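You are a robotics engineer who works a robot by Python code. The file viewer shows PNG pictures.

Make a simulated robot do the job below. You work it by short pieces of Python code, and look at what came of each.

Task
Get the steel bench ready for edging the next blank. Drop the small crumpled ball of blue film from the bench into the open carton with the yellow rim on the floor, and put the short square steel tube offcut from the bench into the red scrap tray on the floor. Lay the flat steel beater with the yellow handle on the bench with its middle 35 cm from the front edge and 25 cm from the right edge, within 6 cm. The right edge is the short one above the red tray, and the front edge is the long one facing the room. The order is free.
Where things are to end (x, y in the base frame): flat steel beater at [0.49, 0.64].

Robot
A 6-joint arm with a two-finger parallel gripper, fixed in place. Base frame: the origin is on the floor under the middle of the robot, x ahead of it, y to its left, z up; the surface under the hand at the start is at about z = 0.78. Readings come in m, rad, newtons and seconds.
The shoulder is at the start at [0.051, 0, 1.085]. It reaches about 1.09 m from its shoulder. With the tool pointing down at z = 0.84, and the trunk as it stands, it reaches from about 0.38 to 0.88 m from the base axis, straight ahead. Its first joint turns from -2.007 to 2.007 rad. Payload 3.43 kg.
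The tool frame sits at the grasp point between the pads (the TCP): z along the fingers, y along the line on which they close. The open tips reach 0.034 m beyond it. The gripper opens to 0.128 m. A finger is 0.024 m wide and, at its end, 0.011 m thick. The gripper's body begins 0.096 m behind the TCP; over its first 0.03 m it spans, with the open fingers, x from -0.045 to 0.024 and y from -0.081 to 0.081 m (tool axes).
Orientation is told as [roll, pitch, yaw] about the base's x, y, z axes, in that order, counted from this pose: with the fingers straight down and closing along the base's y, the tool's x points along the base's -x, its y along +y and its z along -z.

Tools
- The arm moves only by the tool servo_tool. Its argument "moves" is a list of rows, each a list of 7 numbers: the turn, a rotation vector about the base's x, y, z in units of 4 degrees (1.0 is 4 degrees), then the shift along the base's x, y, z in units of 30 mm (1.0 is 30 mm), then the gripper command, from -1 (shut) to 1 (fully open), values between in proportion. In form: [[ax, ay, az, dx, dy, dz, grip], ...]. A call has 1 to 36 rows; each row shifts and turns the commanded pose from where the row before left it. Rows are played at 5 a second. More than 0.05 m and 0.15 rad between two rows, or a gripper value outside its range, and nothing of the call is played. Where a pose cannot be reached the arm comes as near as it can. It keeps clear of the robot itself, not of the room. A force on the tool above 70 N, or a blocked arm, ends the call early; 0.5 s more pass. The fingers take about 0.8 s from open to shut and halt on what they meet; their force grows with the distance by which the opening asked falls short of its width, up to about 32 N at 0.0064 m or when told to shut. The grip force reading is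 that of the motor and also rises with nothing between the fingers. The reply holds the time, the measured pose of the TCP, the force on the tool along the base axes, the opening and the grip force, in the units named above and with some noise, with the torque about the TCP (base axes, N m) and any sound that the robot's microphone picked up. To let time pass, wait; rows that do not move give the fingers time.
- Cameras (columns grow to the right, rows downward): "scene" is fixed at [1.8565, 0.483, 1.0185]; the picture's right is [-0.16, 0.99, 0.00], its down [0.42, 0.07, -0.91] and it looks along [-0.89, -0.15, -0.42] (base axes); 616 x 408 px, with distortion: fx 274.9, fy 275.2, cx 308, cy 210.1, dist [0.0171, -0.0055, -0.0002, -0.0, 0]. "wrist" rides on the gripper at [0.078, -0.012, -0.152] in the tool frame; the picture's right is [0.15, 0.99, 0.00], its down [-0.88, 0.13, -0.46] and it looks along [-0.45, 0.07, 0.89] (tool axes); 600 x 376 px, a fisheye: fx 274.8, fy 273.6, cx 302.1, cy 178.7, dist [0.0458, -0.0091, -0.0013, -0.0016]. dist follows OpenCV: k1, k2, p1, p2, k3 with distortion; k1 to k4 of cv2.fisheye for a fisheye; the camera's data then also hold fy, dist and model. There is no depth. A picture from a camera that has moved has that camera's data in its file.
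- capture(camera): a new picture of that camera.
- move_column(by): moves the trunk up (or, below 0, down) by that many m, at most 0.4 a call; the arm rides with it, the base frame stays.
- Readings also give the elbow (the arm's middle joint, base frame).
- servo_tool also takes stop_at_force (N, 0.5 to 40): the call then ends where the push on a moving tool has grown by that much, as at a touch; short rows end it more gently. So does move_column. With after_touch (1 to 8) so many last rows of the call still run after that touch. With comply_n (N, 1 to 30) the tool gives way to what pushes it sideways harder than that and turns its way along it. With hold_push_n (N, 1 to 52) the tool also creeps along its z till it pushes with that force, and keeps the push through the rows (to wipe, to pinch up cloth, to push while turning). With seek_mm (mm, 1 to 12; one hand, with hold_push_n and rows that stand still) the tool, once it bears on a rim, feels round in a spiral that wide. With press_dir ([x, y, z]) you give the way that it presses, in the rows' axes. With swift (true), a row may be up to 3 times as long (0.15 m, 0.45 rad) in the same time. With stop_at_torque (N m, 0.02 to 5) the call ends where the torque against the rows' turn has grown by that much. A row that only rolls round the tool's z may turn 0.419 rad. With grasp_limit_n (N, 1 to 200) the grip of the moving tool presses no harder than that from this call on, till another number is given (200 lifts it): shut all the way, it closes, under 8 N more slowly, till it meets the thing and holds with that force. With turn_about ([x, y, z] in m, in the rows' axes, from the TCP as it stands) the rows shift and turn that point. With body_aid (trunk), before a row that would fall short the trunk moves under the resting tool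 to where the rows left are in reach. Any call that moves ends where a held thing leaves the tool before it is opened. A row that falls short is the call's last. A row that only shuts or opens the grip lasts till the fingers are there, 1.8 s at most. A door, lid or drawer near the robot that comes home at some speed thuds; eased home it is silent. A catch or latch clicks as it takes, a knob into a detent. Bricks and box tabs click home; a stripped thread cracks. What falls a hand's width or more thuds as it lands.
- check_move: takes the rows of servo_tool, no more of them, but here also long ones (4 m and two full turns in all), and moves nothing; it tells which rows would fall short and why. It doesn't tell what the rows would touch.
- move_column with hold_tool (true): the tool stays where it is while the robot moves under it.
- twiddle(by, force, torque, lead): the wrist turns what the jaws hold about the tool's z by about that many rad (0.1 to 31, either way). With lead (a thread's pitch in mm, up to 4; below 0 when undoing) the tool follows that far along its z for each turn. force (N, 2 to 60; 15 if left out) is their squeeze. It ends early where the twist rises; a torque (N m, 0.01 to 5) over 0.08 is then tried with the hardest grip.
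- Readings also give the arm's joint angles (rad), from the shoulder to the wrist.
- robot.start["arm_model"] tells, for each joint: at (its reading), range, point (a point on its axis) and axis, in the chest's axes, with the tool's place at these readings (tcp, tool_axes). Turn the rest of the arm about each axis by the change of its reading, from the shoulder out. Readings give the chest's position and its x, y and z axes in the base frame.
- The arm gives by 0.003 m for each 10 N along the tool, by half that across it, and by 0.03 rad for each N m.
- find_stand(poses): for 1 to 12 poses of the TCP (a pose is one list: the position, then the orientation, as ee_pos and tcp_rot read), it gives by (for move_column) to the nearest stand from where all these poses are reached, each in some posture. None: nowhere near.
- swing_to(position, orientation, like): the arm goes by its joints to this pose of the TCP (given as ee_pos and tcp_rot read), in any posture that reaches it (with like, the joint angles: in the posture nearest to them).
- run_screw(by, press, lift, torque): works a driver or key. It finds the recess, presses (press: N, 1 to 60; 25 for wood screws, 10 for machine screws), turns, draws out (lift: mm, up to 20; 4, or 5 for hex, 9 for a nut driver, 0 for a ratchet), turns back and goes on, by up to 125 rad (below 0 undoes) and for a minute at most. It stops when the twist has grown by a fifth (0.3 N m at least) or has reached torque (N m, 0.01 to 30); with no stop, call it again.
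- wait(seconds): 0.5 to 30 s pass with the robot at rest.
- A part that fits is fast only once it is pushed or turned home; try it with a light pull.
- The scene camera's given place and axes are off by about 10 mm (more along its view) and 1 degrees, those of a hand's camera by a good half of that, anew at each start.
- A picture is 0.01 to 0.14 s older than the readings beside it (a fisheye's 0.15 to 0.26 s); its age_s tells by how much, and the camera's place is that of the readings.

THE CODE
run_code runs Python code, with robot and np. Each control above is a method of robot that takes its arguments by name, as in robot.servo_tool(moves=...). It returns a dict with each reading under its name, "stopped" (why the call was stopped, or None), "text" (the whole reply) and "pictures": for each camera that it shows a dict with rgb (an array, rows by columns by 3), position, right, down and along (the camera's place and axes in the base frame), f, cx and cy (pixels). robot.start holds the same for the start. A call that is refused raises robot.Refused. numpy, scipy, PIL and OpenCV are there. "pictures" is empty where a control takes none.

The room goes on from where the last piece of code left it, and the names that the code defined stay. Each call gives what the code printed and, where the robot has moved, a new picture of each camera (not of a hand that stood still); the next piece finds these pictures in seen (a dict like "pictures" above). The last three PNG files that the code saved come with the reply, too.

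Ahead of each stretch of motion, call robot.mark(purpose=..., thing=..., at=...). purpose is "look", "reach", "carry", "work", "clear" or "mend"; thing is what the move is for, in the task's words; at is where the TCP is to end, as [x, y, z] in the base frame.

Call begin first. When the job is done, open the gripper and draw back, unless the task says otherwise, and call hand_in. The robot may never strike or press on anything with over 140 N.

Request:
begin()

```text
The code runs in /workdir/runs/start0.
t: 0.0
ee_pos: [0.3808, 0.4212, 1.0519]
tcp_rot: [0.0, -0.001, -0.002]
contact_force: [-0.2, -0.8, 0.7]
moment: [-0.03, 0.01, 0.0]
width: 0.1282
grip_force: 0.0
joint angles: [-0.906, 0.269, 0.0, 1.831, 0.0, 1.042, 0.906]
elbow: [0.1443, 0.1211, 1.4794]
trunk travel left (down, up): [-0.6, 0.19]
chest position: [0.0504, 0.0006, 1.0841]
chest axes: [[1.0, 0.0004, 0.0], [-0.0004, 1.0, -0.0001], [0.0, 0.0001, 1.0]]
at 0 s; pictures: scene, wrist
```

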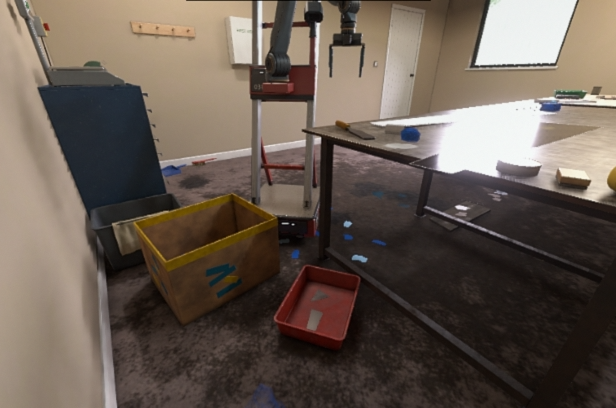

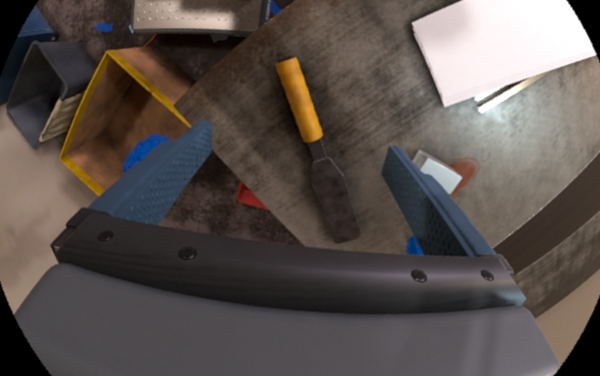

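```python
import cv2, json
from PIL import Image
s=robot.start
for k,v in s.items():
    if k not in('pictures',): print(k, v)
for c,p in s['pictures'].items():
    print(c,{k:(v if k!='rgb' else v.shape) for k,v in p.items()})
def save(p,name,box=None,sc=3):
    im=p['rgb'] if isinstance(p,dict) else p
    if box: im=im[box[1]:box[3],box[0]:box[2]]
    im=cv2.resize(im,None,fx=sc,fy=sc,interpolation=cv2.INTER_CUBIC)
    Image.fromarray(im).save(name)
P=s['pictures']
save(P['scene'],'a.png',sc=3)
save(P['wrist'],'b.png',sc=3)
save(P['scene'],'c.png',box=(290,70,616,220),sc=5)
```

```text
stopped None
text t: 0.0
ee_pos: [0.3808, 0.4212, 1.0519]
tcp_rot: [0.0, -0.001, -0.002]
contact_force: [-0.2, -0.8, 0.7]
moment: [-0.03, 0.01, 0.0]
width: 0.1282
grip_force: 0.0
joint angles: [-0.906, 0.269, 0.0, 1.831, 0.0, 1.042, 0.906]
elbow: [0.1443, 0.1211, 1.4794]
trunk travel left (down, up): [-0.6, 0.19]
chest position: [0.0504, 0.0006, 1.0841]
chest axes: [[1.0, 0.0004, 0.0], [-0.0004, 1.0, -0.0001], [0.0, 0.0001, 1.0]]
t 0.0
ee_pos [0.3808, 0.4212, 1.0519]
tcp_rot [0.0, -0.001, -0.002]
contact_force [-0.2, -0.8, 0.7]
moment [-0.03, 0.01, 0.0]
width 0.1282
grip_force 0.0
joint angles [-0.906, 0.269, 0.0, 1.831, 0.0, 1.042, 0.906]
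elbow [0.1443, 0.1211, 1.4794]
trunk travel left (down, up) [-0.6, 0.19]
chest position [0.0504, 0.0006, 1.0841]
chest axes [[1.0, 0.0004, 0.0], [-0.0004, 1.0, -0.0001], [0.0, 0.0001, 1.0]]
arm_model {'at': [-0.90548, 0.26896, 0.0, 1.83033, 0.0, 1.04231, 0.90513], 'range': [[-1.95477, 1.95477], [-0.31416, 2.70526], [0.0, 0.0], [0.03491, 2.56563], [-2.86234, 2.86234], [-2.00713, 2.00713], [-3.00197, 3.00197]], 'point': [[0.0, -0.0001, -0.0999], [0.0, -0.0001, 0.0001], [0.0207, 0.0262, 0.1215], [0.0933, 0.1188, 0.3941], [0.1778, 0.2264, 0.3618], [0.33, 0.4205, 0.2178], [0.33, 0.4205, 0.1478]], 'axis': [[0.0, 0.0001, -1.0], [-0.7867, 0.6173, 0.0001], [0.0, 0.0, 0.0], [-0.7867, 0.6173, 0.0001], [0.5331, 0.6795, -0.5041], [-0.7867, 0.6173, 0.0], [0.0001, 0.0001, -1.0]], 'slides': [False, False, False, False, False, False, False], 'tcp': [0.33, 0.4205, -0.0332], 'tool_axes': [[-1.0, -0.0004, -0.0001], [-0.0004, 1.0, 0.0001], [0.0001, 0.0001, -1.0]]}
scene {'position': array([1.8565, 0.483 , 1.0185]), 'right': array([-0.1602,  0.9871,  0.    ]), 'down': array([ 0.4172,  0.0677, -0.9063]), 'along': array([-0.8946, -0.1452, -0.4226]), 'f': 274.9, 'cx': 308.0, 'cy': 210.1, 'fy': 275.2, 'dist': array([ 0.0171, -0.0055, -0.0002, -0.    ,  0.    ]), 'model': 'radial', 'age_s': 0.047, 'rgb': (408, 616, 3)}
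wrist {'position': array([0.3035, 0.4099, 1.2055]), 'right': array([-1.455e-01,  9.894e-01, -4.000e-04]), 'down': array([0.8808, 0.1297, 0.4553]), 'along': array([ 0.4505,  0.0658, -0.8903]), 'f': 274.8, 'cx': 302.1, 'cy': 178.7, 'fy': 273.6, 'dist': array([ 0.0458, -0.0091, -0.0013, -0.0016]), 'model': 'fisheye', 'age_s': 0.218, 'rgb': (376, 600, 3)}
at 0 s; pictures: a.png, b.png, c.png
```

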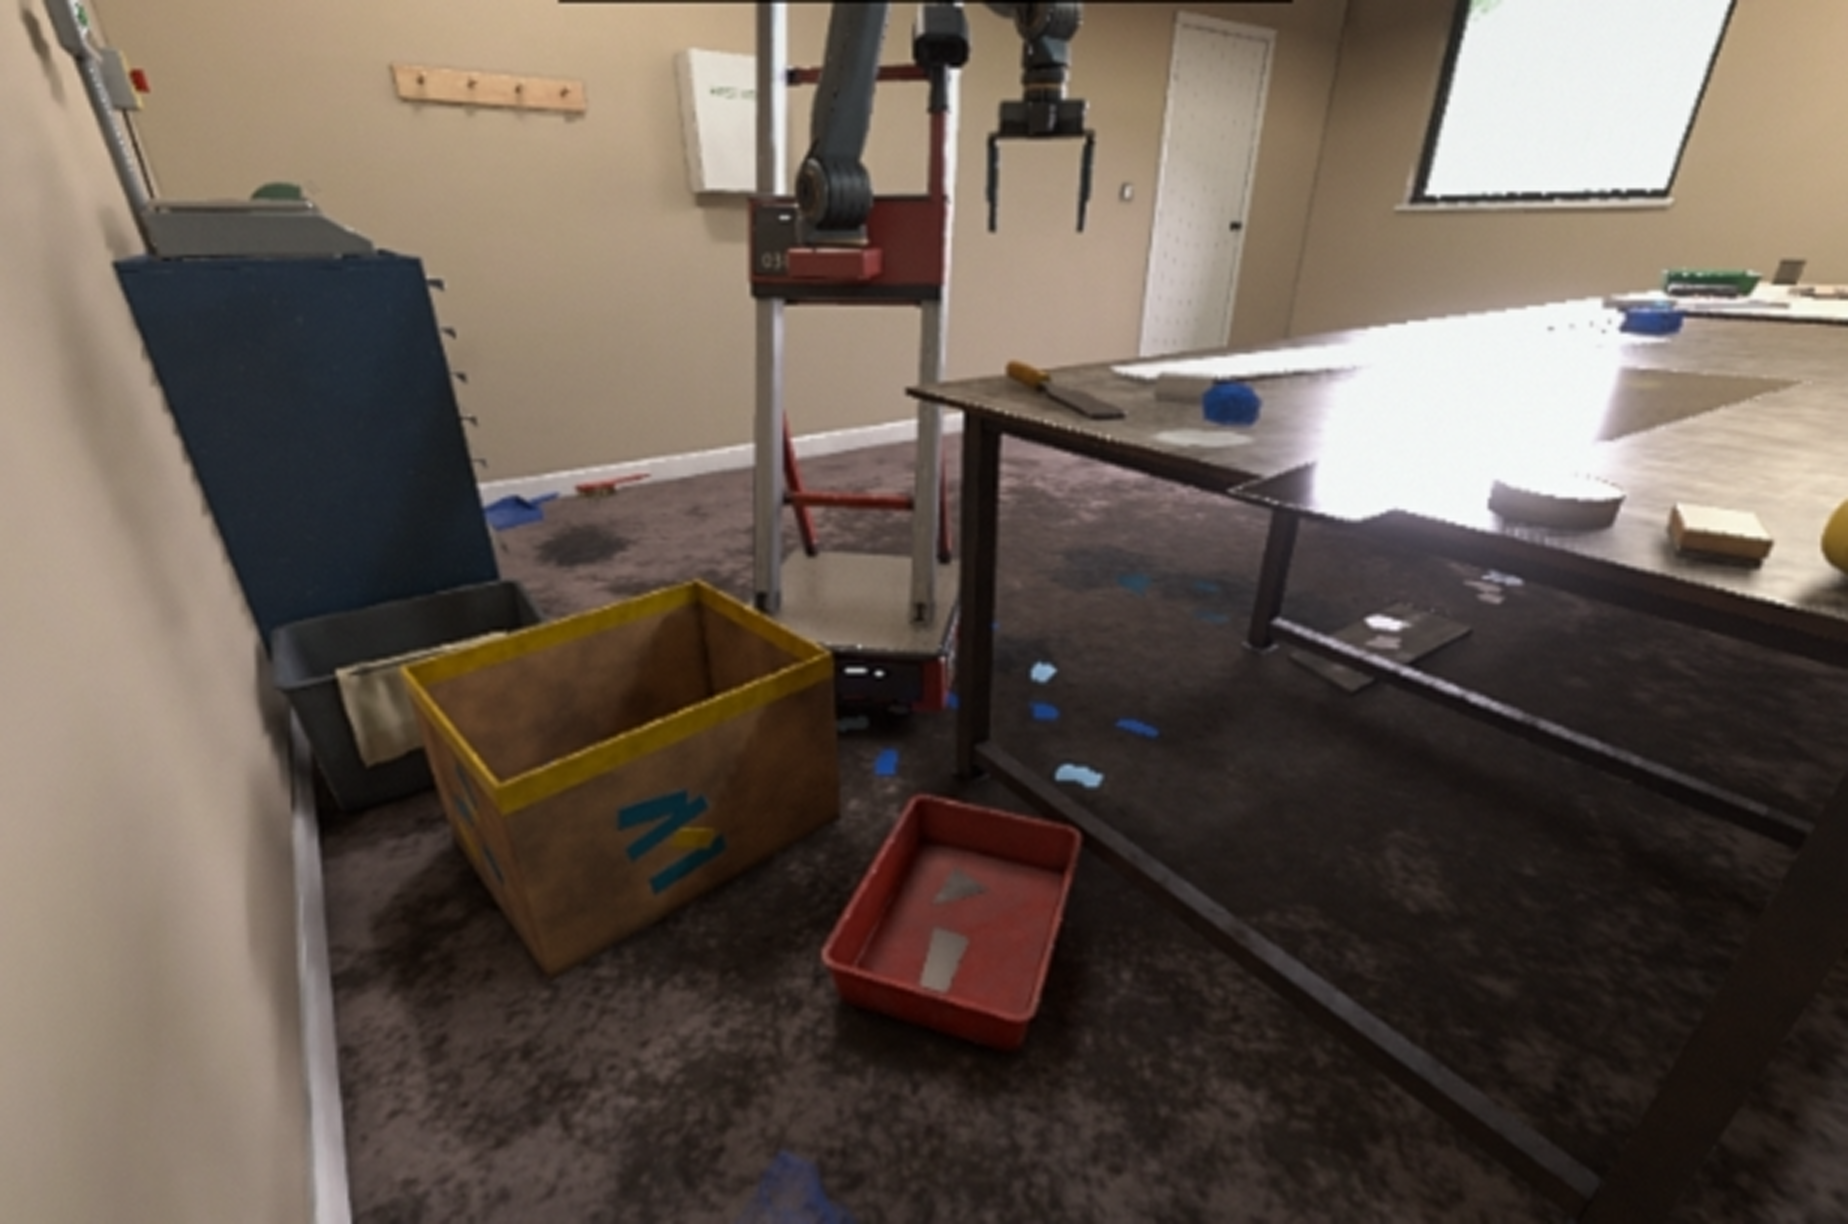

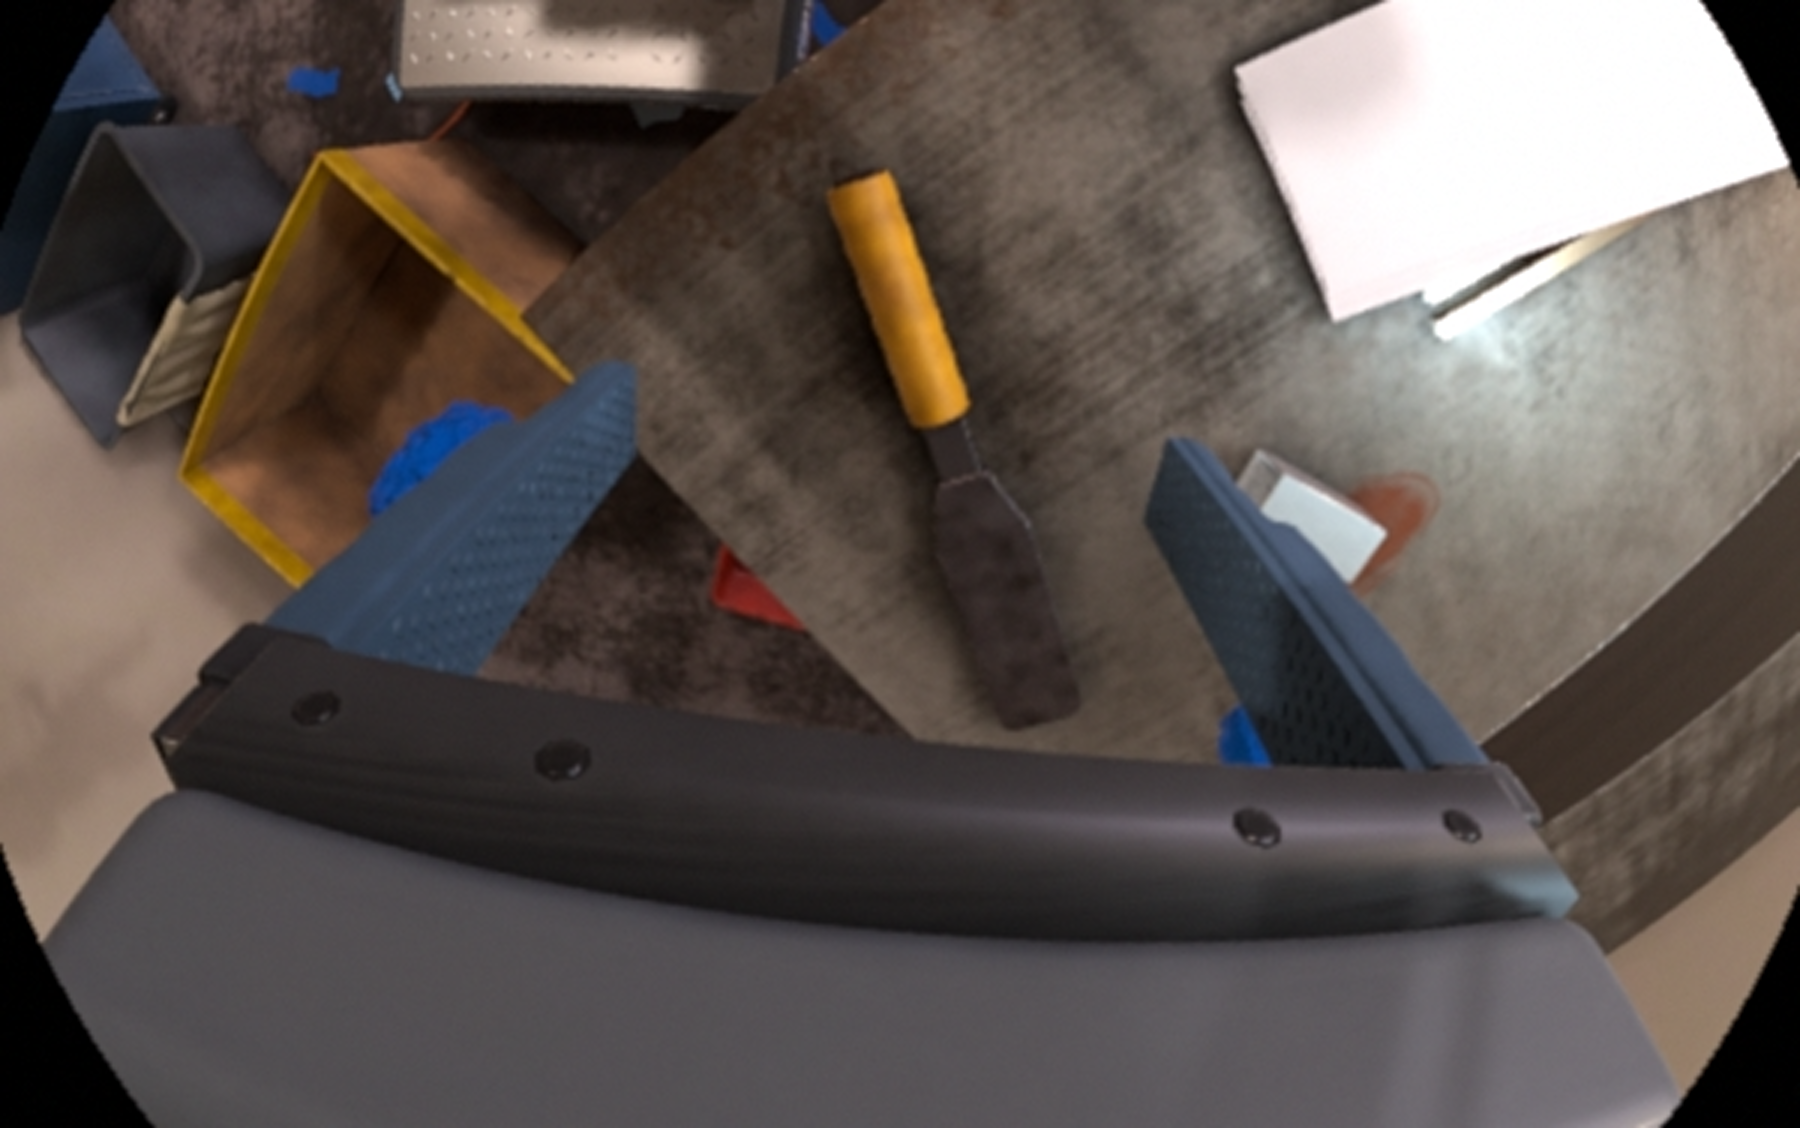

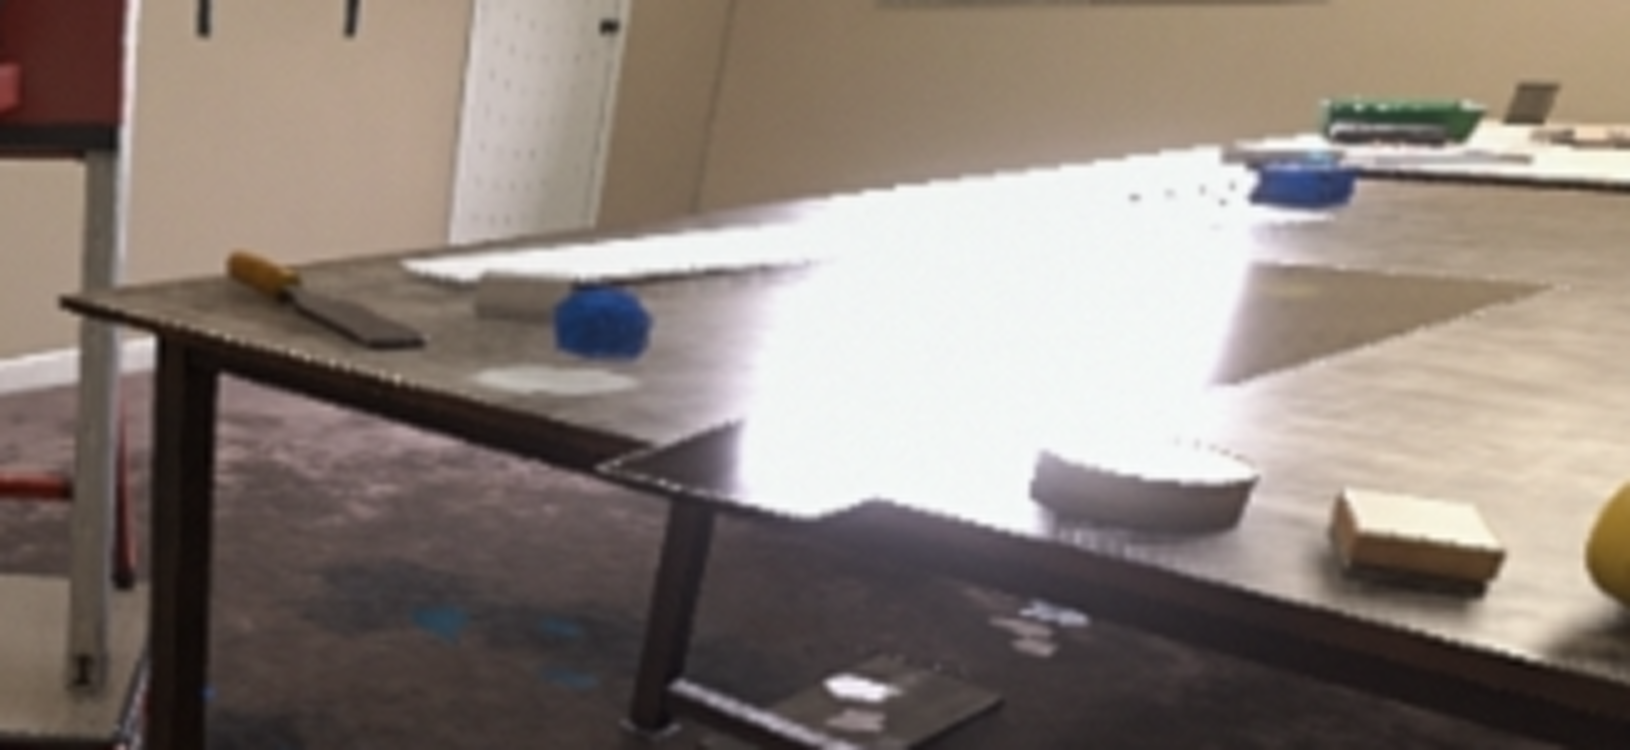

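```python
def K(p): return np.array([[p['f'],0,p['cx']],[0,p['fy'],p['cy']],[0,0,1.]])
def Rm(p): return np.stack([p['right'],p['down'],p['along']],1)
def ray(p,u,v):
    pt=np.array([[[u,v]]],float)
    if p['model']=='fisheye': n=cv2.fisheye.undistortPoints(pt,K(p),np.array(p['dist'],float))[0,0]
    else: n=cv2.undistortPoints(pt,K(p),np.array(p['dist'],float))[0,0]
    d=Rm(p)@np.array([n[0],n[1],1.]); return d/np.linalg.norm(d)
def onz(p,u,v,z):
    d=ray(p,u,v); o=np.array(p['position']); return o+d*(z-o[2])/d[2]
def proj(p,X):
    X=np.atleast_2d(np.array(X,float)); c=(X-p['position'])@Rm(p)
    if p['model']=='fisheye':
        r=np.hypot(c[:,0],c[:,1]); th=np.arctan2(r,c[:,2]); k=p['dist']
        td=th*(1+k[0]*th**2+k[1]*th**4+k[2]*th**6+k[3]*th**8)
        return np.stack([p['f']*td*c[:,0]/r+p['cx'],p['fy']*td*c[:,1]/r+p['cy']],1)
    return cv2.projectPoints(c,np.zeros(3),np.zeros(3),K(p),np.array(p['dist'],float))[0][:,0]
def tri(obs):
    A=np.zeros((3,3));b=np.zeros(3);L=[]
    for p,u,v in obs:
        d=ray(p,u,v);M=np.eye(3)-np.outer(d,d);A+=M;b+=M@p['position'];L.append((M,p['position']))
    X=np.linalg.solve(A,b); return X,[float(np.linalg.norm(M@(X-o))) for M,o in L]
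def up(X,Y,sc=3,box=(0,0)): return ((X+.5)/sc-.5+box[0],(Y+.5)/sc-.5+box[1])
np.set_printoptions(precision=4,suppress=True)
S0,W0=P['scene'],P['wrist']
pairs={'corner':((908,389),(525,316)),'handle end':((1012,368),(860,183)),'handle front':((1043,381),(942,418)),'bladeL':((1090,416),(1008,727)),'bladeR':((1124,413),(1078,708)),
'paper':((1113,369),(1237,68)),'carton far':((697,582),(325,155)),'carton left':((404,668),(183,476)),'tray':((826,955),(714,598))}
for k,(a,b) in pairs.items():
    print(k,*tri([(S0,*up(*a)),(W0,*up(*b))]), 'w@.78',onz(W0,*up(*b),.78), 's@.78',onz(S0,*up(*a),.78))
print('carton floor',[onz(S0,*up(*a),0) for a in [(550,975),(838,815)]])
for z in (.3,.33,.36):
    print('carton rim',z,[onz(S0,*up(*a),z) for a in [(697,582),(404,668),(500,788),(832,652)]])
for z in (.08,.1):
    print('tray rim',z,[onz(S0,*up(*a),z) for a in [(915,795),(1083,828),(1030,1025),(822,958)]])
print('tray bottom',[onz(S0,*up(*a),0) for a in [(1020,1050),(838,998)]])
print('tube',[onz(W0,*up(*a),.81) for a in [(1287,473),(1386,535),(1352,582),(1262,512)]], onz(W0,*up(1260,452),.78))
print('ball',onz(S0,*up(1231,403),.805),onz(W0,*up(1250,745),.805),tri([(S0,*up(1231,403)),(W0,*up(1260,745))]))
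save(W0,'a.png',box=(380,120,520,270),sc=8)
save(S0,'b.png',box=(325,105,445,160),sc=12)
```

```text
corner [0.4101 0.219  0.7941] [0.0006016614573875007, 0.0006016614573875243] w@.78 [0.4136 0.2132 0.78  ] s@.78 [0.3172 0.2015 0.78  ]
handle end [0.3235 0.391  0.8215] [0.00020785824280433713, 0.00020785824280423608] w@.78 [0.3256 0.3892 0.78  ] s@.78 [0.     0.3713 0.78  ]
handle front [0.432  0.4477 0.8158] [0.0016009823836579734, 0.001600982383657896] w@.78 [0.4439 0.4494 0.78  ] s@.78 [0.179  0.4433 0.78  ]
bladeL [0.6363 0.5238 0.7985] [0.00034318081570452726, 0.00034318081570450823] w@.78 [0.6515 0.5293 0.78  ] s@.78 [0.5342 0.5268 0.78  ]
bladeR [0.6157 0.5688 0.7991] [0.0031328682690401743, 0.0031328682690402215] w@.78 [0.6295 0.5728 0.78  ] s@.78 [0.5007 0.58   0.78  ]
paper [0.2347 0.5642 0.8094] [0.007349268941291656, 0.0073492689412916635] w@.78 [0.23   0.5673 0.78  ] s@.78 [-0.0158  0.5848  0.78  ]
carton far [ 0.3454 -0.2407  0.3792] [0.005335244616880189, 0.005335244616880213] w@.78 [0.3247 0.0784 0.78  ] s@.78 [1.2901 0.2101 0.78  ]
carton left [ 0.7815 -0.5688  0.3727] [0.006318032687335731, 0.0063180326873356965] w@.78 [ 0.5459 -0.0852  0.78  ] s@.78 [1.4568 0.0902 0.78  ]
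tray [1.0155 0.203  0.101 ] [0.0002571504434419207, 0.0002571504434418776] w@.78 [0.5778 0.3301 0.78  ] s@.78 [1.6379 0.4103 0.78  ]
carton floor [array([ 1.0276, -0.2364,  0.    ]), array([0.5754, 0.1008, 0.    ])]
carton rim 0.3 [array([ 0.1503, -0.3392,  0.3   ]), array([ 0.6523, -0.7004,  0.3   ]), array([ 0.969 , -0.2898,  0.3   ]), array([0.4591, 0.0719, 0.3   ])]
carton rim 0.33 [array([ 0.2215, -0.3049,  0.33  ]), array([ 0.7026, -0.651 ,  0.33  ]), array([ 1.0061, -0.2576,  0.33  ]), array([0.5175, 0.0891, 0.33  ])]
carton rim 0.36 [array([ 0.2928, -0.2705,  0.36  ]), array([ 0.7529, -0.6016,  0.36  ]), array([ 1.0431, -0.2253,  0.36  ]), array([0.5758, 0.1062, 0.36  ])]
tray rim 0.08 [array([0.5942, 0.259 , 0.08  ]), array([0.6419, 0.5709, 0.08  ]), array([1.0682, 0.4964, 0.08  ]), array([1.0026, 0.1926, 0.08  ])]
tray rim 0.1 [array([0.6211, 0.2638, 0.1   ]), array([0.6678, 0.569 , 0.1   ]), array([1.085 , 0.4961, 0.1   ]), array([1.0208, 0.1988, 0.1   ])]
tray bottom [array([1.0442, 0.4856, 0.    ]), array([0.9998, 0.2122, 0.    ])]
tube [array([0.4336, 0.6406, 0.81  ]), array([0.4606, 0.7218, 0.81  ]), array([0.4947, 0.7112, 0.81  ]), array([0.459 , 0.6335, 0.81  ])] [0.4337 0.6362 0.78  ]
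ball [0.5367 0.7314 0.805 ] [0.6302 0.6936 0.805 ] (array([0.6276, 0.7066, 0.8139]), [0.009553616156847342, 0.009553616156847307])
at 0 s; pictures: a.png, b.png
```

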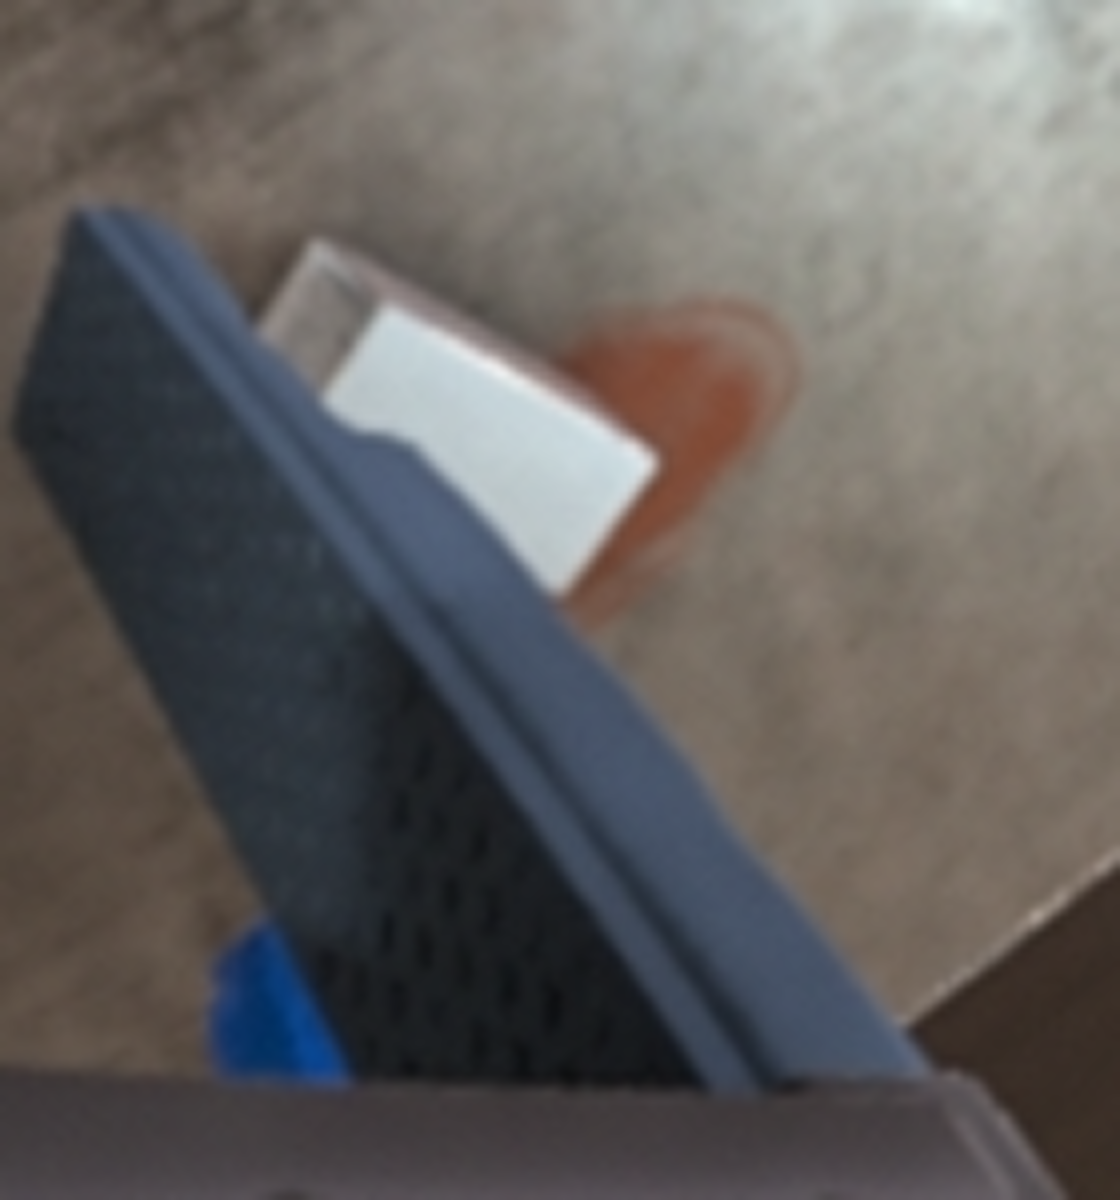

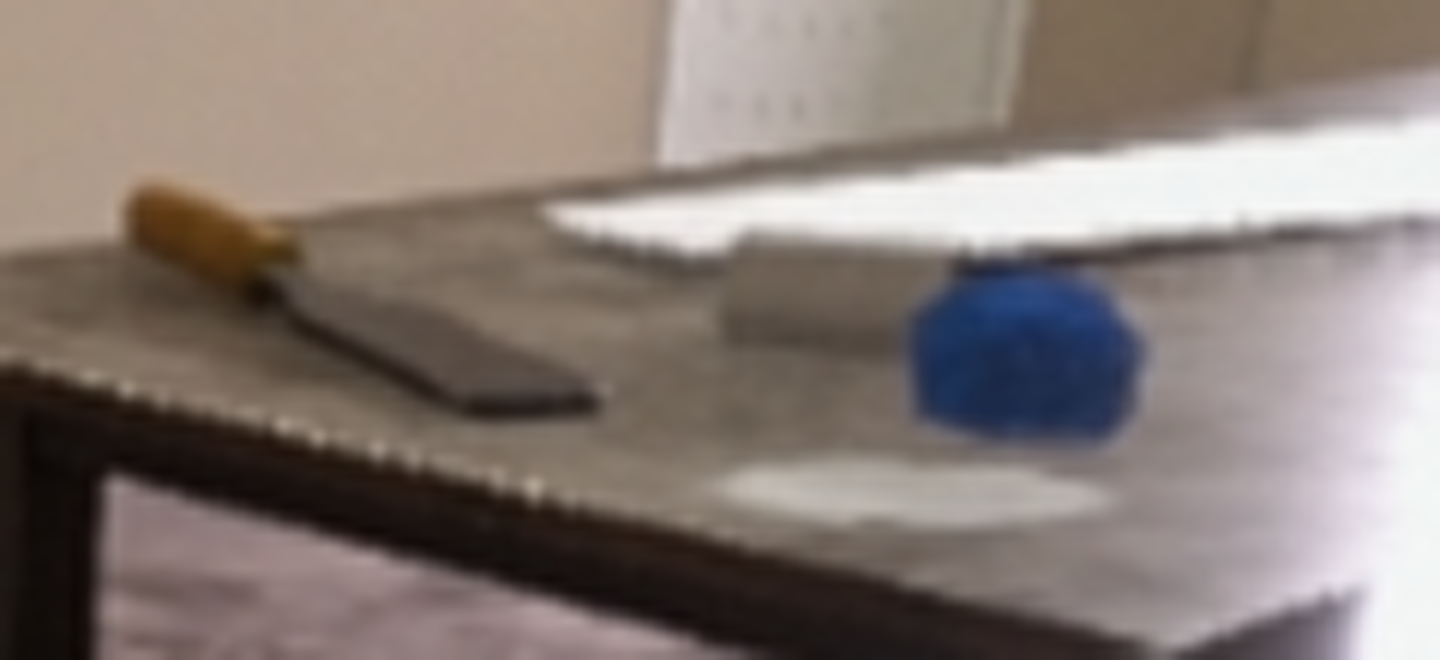

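```python
def topdown(p,z,x0,x1,y0,y1,res=0.001,grid=0.1):
    xs=np.arange(x1,x0,-res); ys=np.arange(y1,y0,-res)
    XX,YY=np.meshgrid(xs,ys,indexing='ij')
    uv=proj(p,np.stack([XX.ravel(),YY.ravel(),np.full(XX.size,z)],1)).astype(np.float32).reshape(XX.shape+(2,))
    im=cv2.remap(p['rgb'],uv[...,0],uv[...,1],cv2.INTER_CUBIC).copy()
    for x in np.arange(np.ceil(x0/grid)*grid,x1,grid):
        r=int(round((x1-x)/res)); cv2.line(im,(0,r),(im.shape[1],r),(0,255,0),1); cv2.putText(im,'x%.2f'%x,(2,r-3),0,.45,(255,255,0),1)
    for y in np.arange(np.ceil(y0/grid)*grid,y1,grid):
        c=int(round((y1-y)/res)); cv2.line(im,(c,0),(c,im.shape[0]),(0,255,0),1); cv2.putText(im,'y%.2f'%y,(c+2,12),0,.45,(255,255,0),1)
    return im
Image.fromarray(topdown(W0,.785,0.1,0.85,0.1,1.1)).save('a.png')
Image.fromarray(topdown(S0,0.0,0.2,1.3,-0.3,0.9)).save('b.png')
print('right edge',[onz(W0,*up(*a),.785) for a in [(525,316),(645,460),(800,625),(915,738)]])
print('front edge',[onz(W0,*up(*a),.785) for a in [(525,316),(700,150),(885,0)]])
print('leg foot',[onz(S0,*up(*a),0) for a in [(957,775),(972,780),(988,775)]])
# fingertips in scene
tp=np.array(s['ee_pos'])
print(proj(S0,[tp+[0,-.0695,-.034],tp+[0,.0695,-.034]]), up(992,232),up(1080,232))
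save(S0,'c.png',box=(240,0,380,280),sc=5)
```

```text
right edge [array([0.4123, 0.2155, 0.785 ]), array([0.4893, 0.2875, 0.785 ]), array([0.5858, 0.3849, 0.785 ]), array([0.6653, 0.4681, 0.785 ])]
front edge [array([0.4123, 0.2155, 0.785 ]), array([0.3173, 0.308 , 0.785 ]), array([0.2334, 0.3887, 0.785 ])]
leg foot [array([0.4028, 0.316 , 0.    ]), array([0.4157, 0.3495, 0.    ]), array([0.3922, 0.3811, 0.    ])]
[[330.0004  81.4052]
 [359.0538  81.3536]] (330.3333333333333, 77.0) (359.6666666666667, 77.0)
at 0 s; pictures: a.png, b.png, c.png
```

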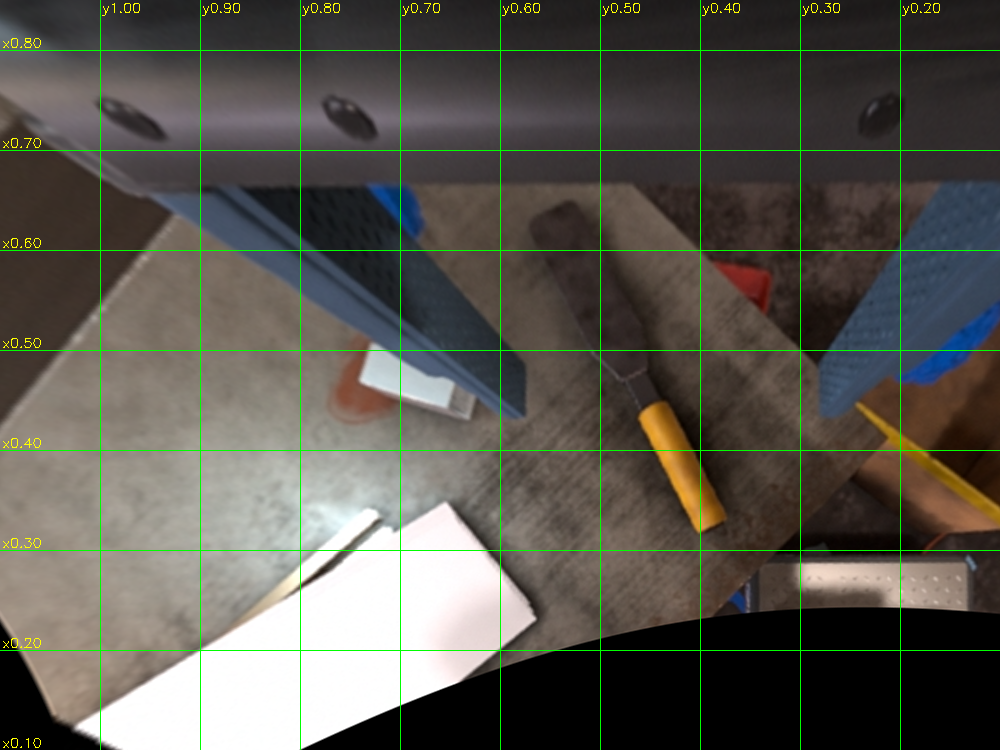

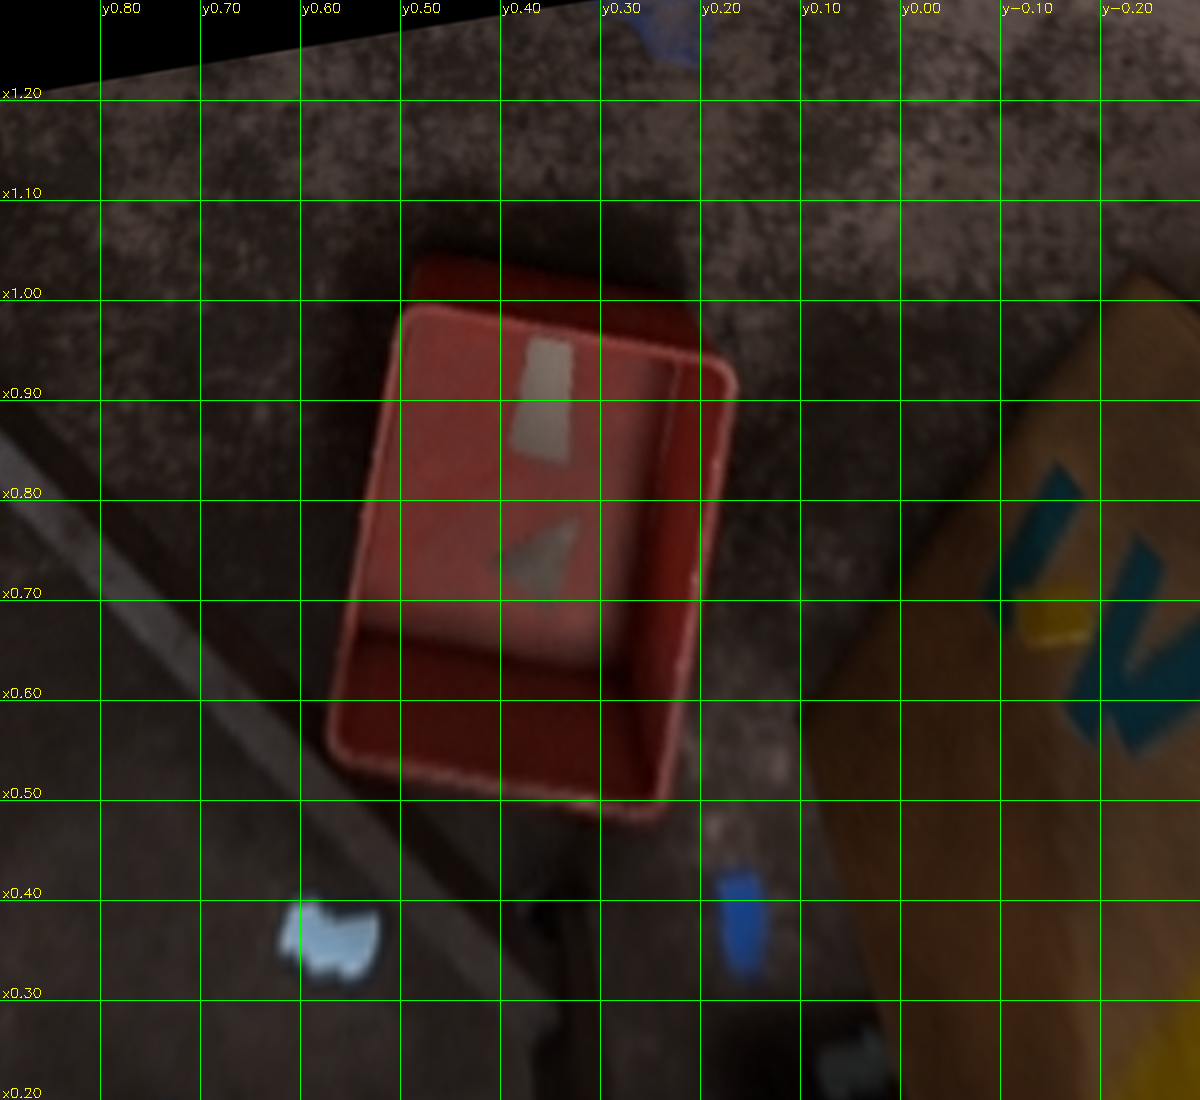

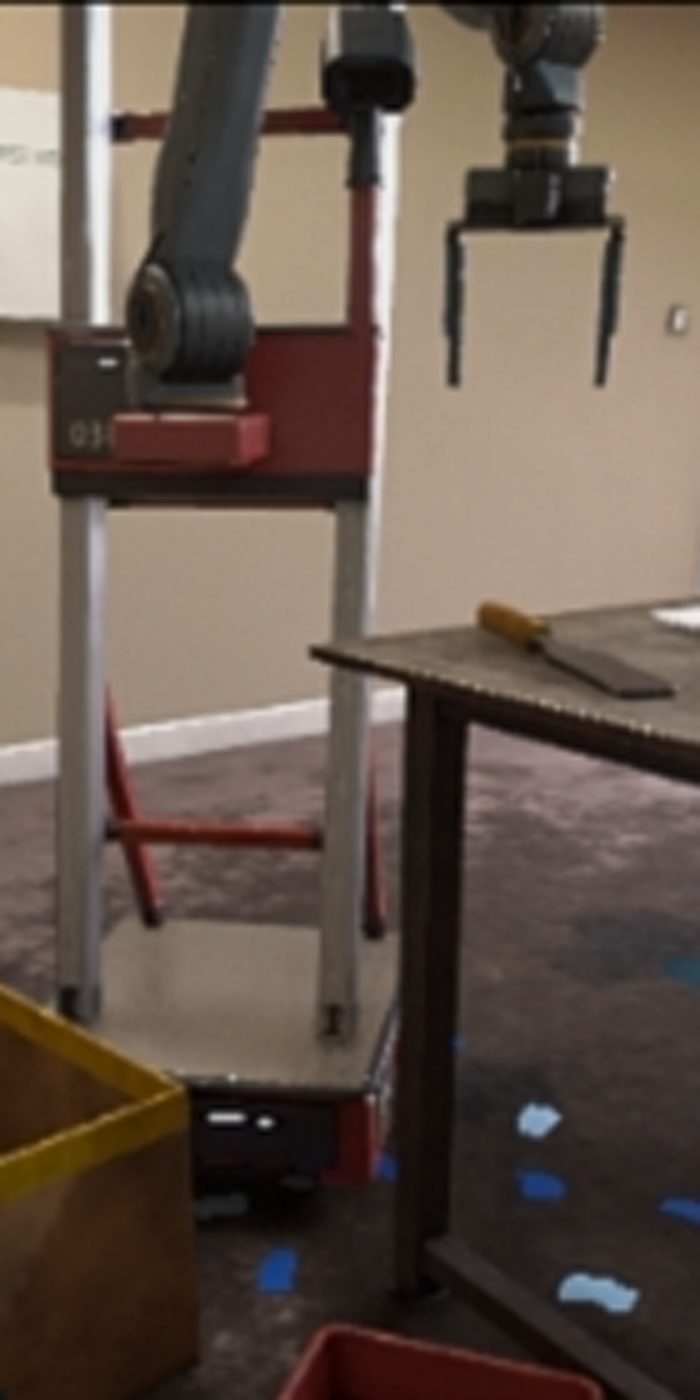

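```python
from scipy.spatial.transform import Rotation as Rot, Slerp
from scipy.optimize import least_squares
def adj(p,rv,dt):
    q=dict(p); R=Rot.from_rotvec(rv).as_matrix()
    for k in('right','down','along'): q[k]=R@p[k]
    q['position']=p['position']+dt; return q
def res(x):
    Sx=adj(S0,x[:3],x[3:6]); Wx=adj(W0,x[6:9],x[9:12]); r=[]
    r+=list((proj(Sx,[tp+[0,-.0695,-.034],tp+[0,.0695,-.034]])-np.array([up(453,385,5,(240,0)),up(600,385,5,(240,0))])).ravel()/.6)
    for k in ['corner','handle end','handle front','bladeL','bladeR','carton far','carton left','tray']:
        a,b=pairs[k]; X,e=tri([(Sx,*up(*a)),(Wx,*up(*b))]); r.append(e[0]/.004)
        if k=='corner': r.append((X[2]-.78)/.006)
    r+=list(x[:3]/.012)+list(x[3:6]/.008)+list(x[6:9]/.007)+list(x[9:12]/.004)
    return np.array(r)
sol=least_squares(res,np.zeros(12)+1e-4); cal=sol.x; print(cal,sol.cost)
def SC(p): return adj(p,cal[:3],cal[3:6])
S1=SC(S0); W1=adj(W0,cal[6:9],cal[9:12])
for k,(a,b) in pairs.items(): print(k,*tri([(S1,*up(*a)),(W1,*up(*b))]))
print('carton floor',[onz(S1,*up(*a),0) for a in [(550,975),(838,815)]])
print('carton rim',[onz(S1,*up(*a),.36) for a in [(697,582),(404,668),(500,788),(832,652)]])
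print('tray rim',[onz(S1,*up(*a),.09) for a in [(915,795),(1083,828),(1030,1025),(822,958)]])
print('leg foot',[onz(S1,*up(*a),0) for a in [(957,775),(972,780),(988,775)]])
print('ball',onz(S1,*up(1028,352,12,(325,105)),.808), 'ball L',tri([(S1,*up(910,352,12,(325,105))),(W1,*up(210,1020,8,(380,120)))]))
R0=np.diag([-1.,1,-1])
def RR(yaw,tilt=0,roll=0): return Rot.from_euler('xyz',[roll,-tilt,yaw],degrees=True)
cur=dict(robot.start)
def pose(): return np.array(cur['ee_pos']),Rot.from_euler('xyz',cur['tcp_rot'])
def mkrows(way,g0,vmax=0.04,wmax=0.11,p0=None,r0=None,smooth=True):
    """way: list of (pos,Rot,grip). Smooth path through/near the waypoints with an eased speed profile."""
    if p0 is None: p0,r0=pose()
    ps=[np.array(p0,float)]+[np.array(w[0],float) for w in way]; rs=[r0]+[w[1] for w in way]; gs=[g0]+[w[2] for w in way]
    d=[max(np.linalg.norm(ps[i+1]-ps[i])/vmax,(rs[i+1]*rs[i].inv()).magnitude()/wmax,1e-3) for i in range(len(way))]
    T=np.r_[0,np.cumsum(d)]; n=max(int(np.ceil(T[-1]))+2,3)
    v=np.minimum(1,np.minimum(np.arange(n)+.7,np.arange(n)[::-1]+.7)/2.2); t=np.r_[0,np.cumsum(v)]; t=t/t[-1]*T[-1]; t[-1]=T[-1]
    Pp=np.stack([np.interp(t,T,[p[k] for p in ps]) for k in range(3)],1)
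    if smooth and n>4:
        for _ in range(2): Pp[2:-2]=.25*Pp[1:-3]+.5*Pp[2:-2]+.25*Pp[3:-1]
    Rs=Slerp(T,Rot.concatenate(rs))(np.clip(t,0,T[-1])); G=np.interp(t,T,gs)
    rows=[]
    for i in range(n):
        rv=(Rs[i+1]*Rs[i].inv()).as_rotvec()/np.radians(4); dp=(Pp[i+1]-Pp[i])/.03
        rows.append([float(x) for x in (*rv,*dp,np.clip(G[i+1],-1,1))])
    return rows
def show(r):
    global cur
    cur=r; print(r['text'])
def go(way,g0,hold=0,vmax=.04,wmax=.11,**kw):
    rows=mkrows(way,g0,vmax,wmax)+[[0]*6+[way[-1][2]]]*hold
    r=robot.servo_tool(moves=rows,**kw); show(r); return r
def gw(w): return w/.128*2-1
ballp=np.array([.645,.715,.81]); Rb=RR(50,32); zb=Rb.apply([0,0,-1])
rows=mkrows([(ballp-zb*.12+[0,0,.03],Rb,1),(ballp,Rb,1)],1)
print(len(rows),robot.check_move(moves=rows)['text'])
def eul(R): return [float(x) for x in R.as_euler('xyz')]
print(robot.find_stand(poses=[[.84,.34,.03]+eul(RR(23,25))])['text'])
print(robot.find_stand(poses=[[.68,-.22,.38]+eul(RR(-20,10))])['text'])
```

```text
[-0.0005 -0.0113  0.0004 -0.001  -0.0001 -0.0033 -0.0003 -0.0001 -0.0001
  0.0002  0.0001 -0.0005] 1.4326536709942135
corner [0.4139 0.2152 0.7765] [0.0031631499355717382, 0.0031631499355716745]
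handle end [0.3247 0.3901 0.8009] [0.0001117685074074762, 0.00011176850740748656]
handle front [0.4382 0.4481 0.7973] [0.0004640090948390029, 0.00046400909483898544]
bladeL [0.6476 0.5251 0.7839] [0.002775740024982707, 0.002775740024982564]
bladeR [0.6258 0.5706 0.7845] [0.00015734338581769921, 0.00015734338581773087]
paper [0.2316 0.5674 0.7885] [0.0033134151605588528, 0.0033134151605586945]
carton far [ 0.3458 -0.2492  0.3595] [2.1133910973115382e-05, 2.1133910973028714e-05]
carton left [ 0.7859 -0.5758  0.3599] [0.0011574219858153177, 0.0011574219858153671]
tray [1.0241 0.201  0.0874] [0.0010714395226323263, 0.00107143952263226]
carton floor [array([ 1.0482, -0.2286,  0.    ]), array([0.6078, 0.1062, 0.    ])]
carton rim [array([ 0.347 , -0.2486,  0.36  ]), array([ 0.7848, -0.5778,  0.36  ]), array([ 1.0646, -0.2131,  0.36  ]), array([0.6158, 0.1152, 0.36  ])]
tray rim [array([0.64  , 0.2644, 0.09  ]), array([0.6857, 0.5674, 0.09  ]), array([1.0961, 0.4953, 0.09  ]), array([1.0327, 0.1988, 0.09  ])]
leg foot [array([0.4408, 0.318 , 0.    ]), array([0.4533, 0.3509, 0.    ]), array([0.4306, 0.3819, 0.    ])]
ball [0.6582 0.7088 0.808 ] ball L (array([0.6328, 0.6728, 0.8016]), [0.001921417226343271, 0.0019214172263431555])
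15 every row is in reach
by: -0.6
by: -0.2
at 0 s; pictures: scene, wrist
```

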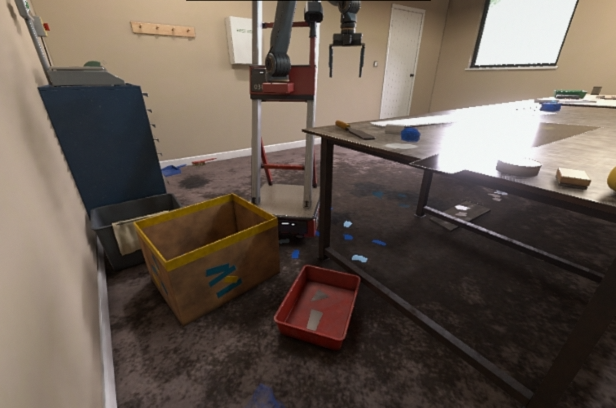

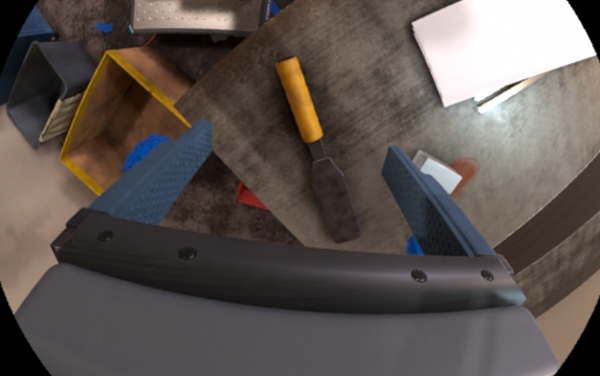

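```python
ballp=np.array([.645,.708,.81]); Rb=RR(50,30); zb=Rb.apply([0,0,-1])
robot.mark(purpose='reach',thing='small crumpled ball of blue film',at=[float(x) for x in ballp])
pre=ballp-zb*.12
r=go([(pre-zb*.06+[-.02,-.02,0],RR(42,25),1),(pre,Rb,1)],1)
W2=robot.capture(camera='wrist')['pictures']['wrist']
save(W2,'a.png',sc=3)
```

```text
t: 3.0
ee_pos: [0.6078, 0.6613, 0.9132]
tcp_rot: [-0.004, -0.517, 0.875]
contact_force: [0.0, 0.2, 0.0]
moment: [-0.03, -0.03, 0.0]
width: 0.1282
grip_force: 0.1
joint angles: [-0.871, 0.913, 0.0, 1.192, -0.002, 0.52, -0.003]
elbow: [0.278, 0.2736, 1.3083]
joints allow a turn about the tool's z of: [2.967, -2.967]
trunk travel left (down, up): [-0.6, 0.19]
chest position: [0.0504, 0.0007, 1.0842]
chest axes: [[1.0, 0.0, 0.0], [0.0, 1.0, -0.0001], [0.0, 0.0001, 1.0]]
at 3 s; pictures: scene, wrist, a.png
```

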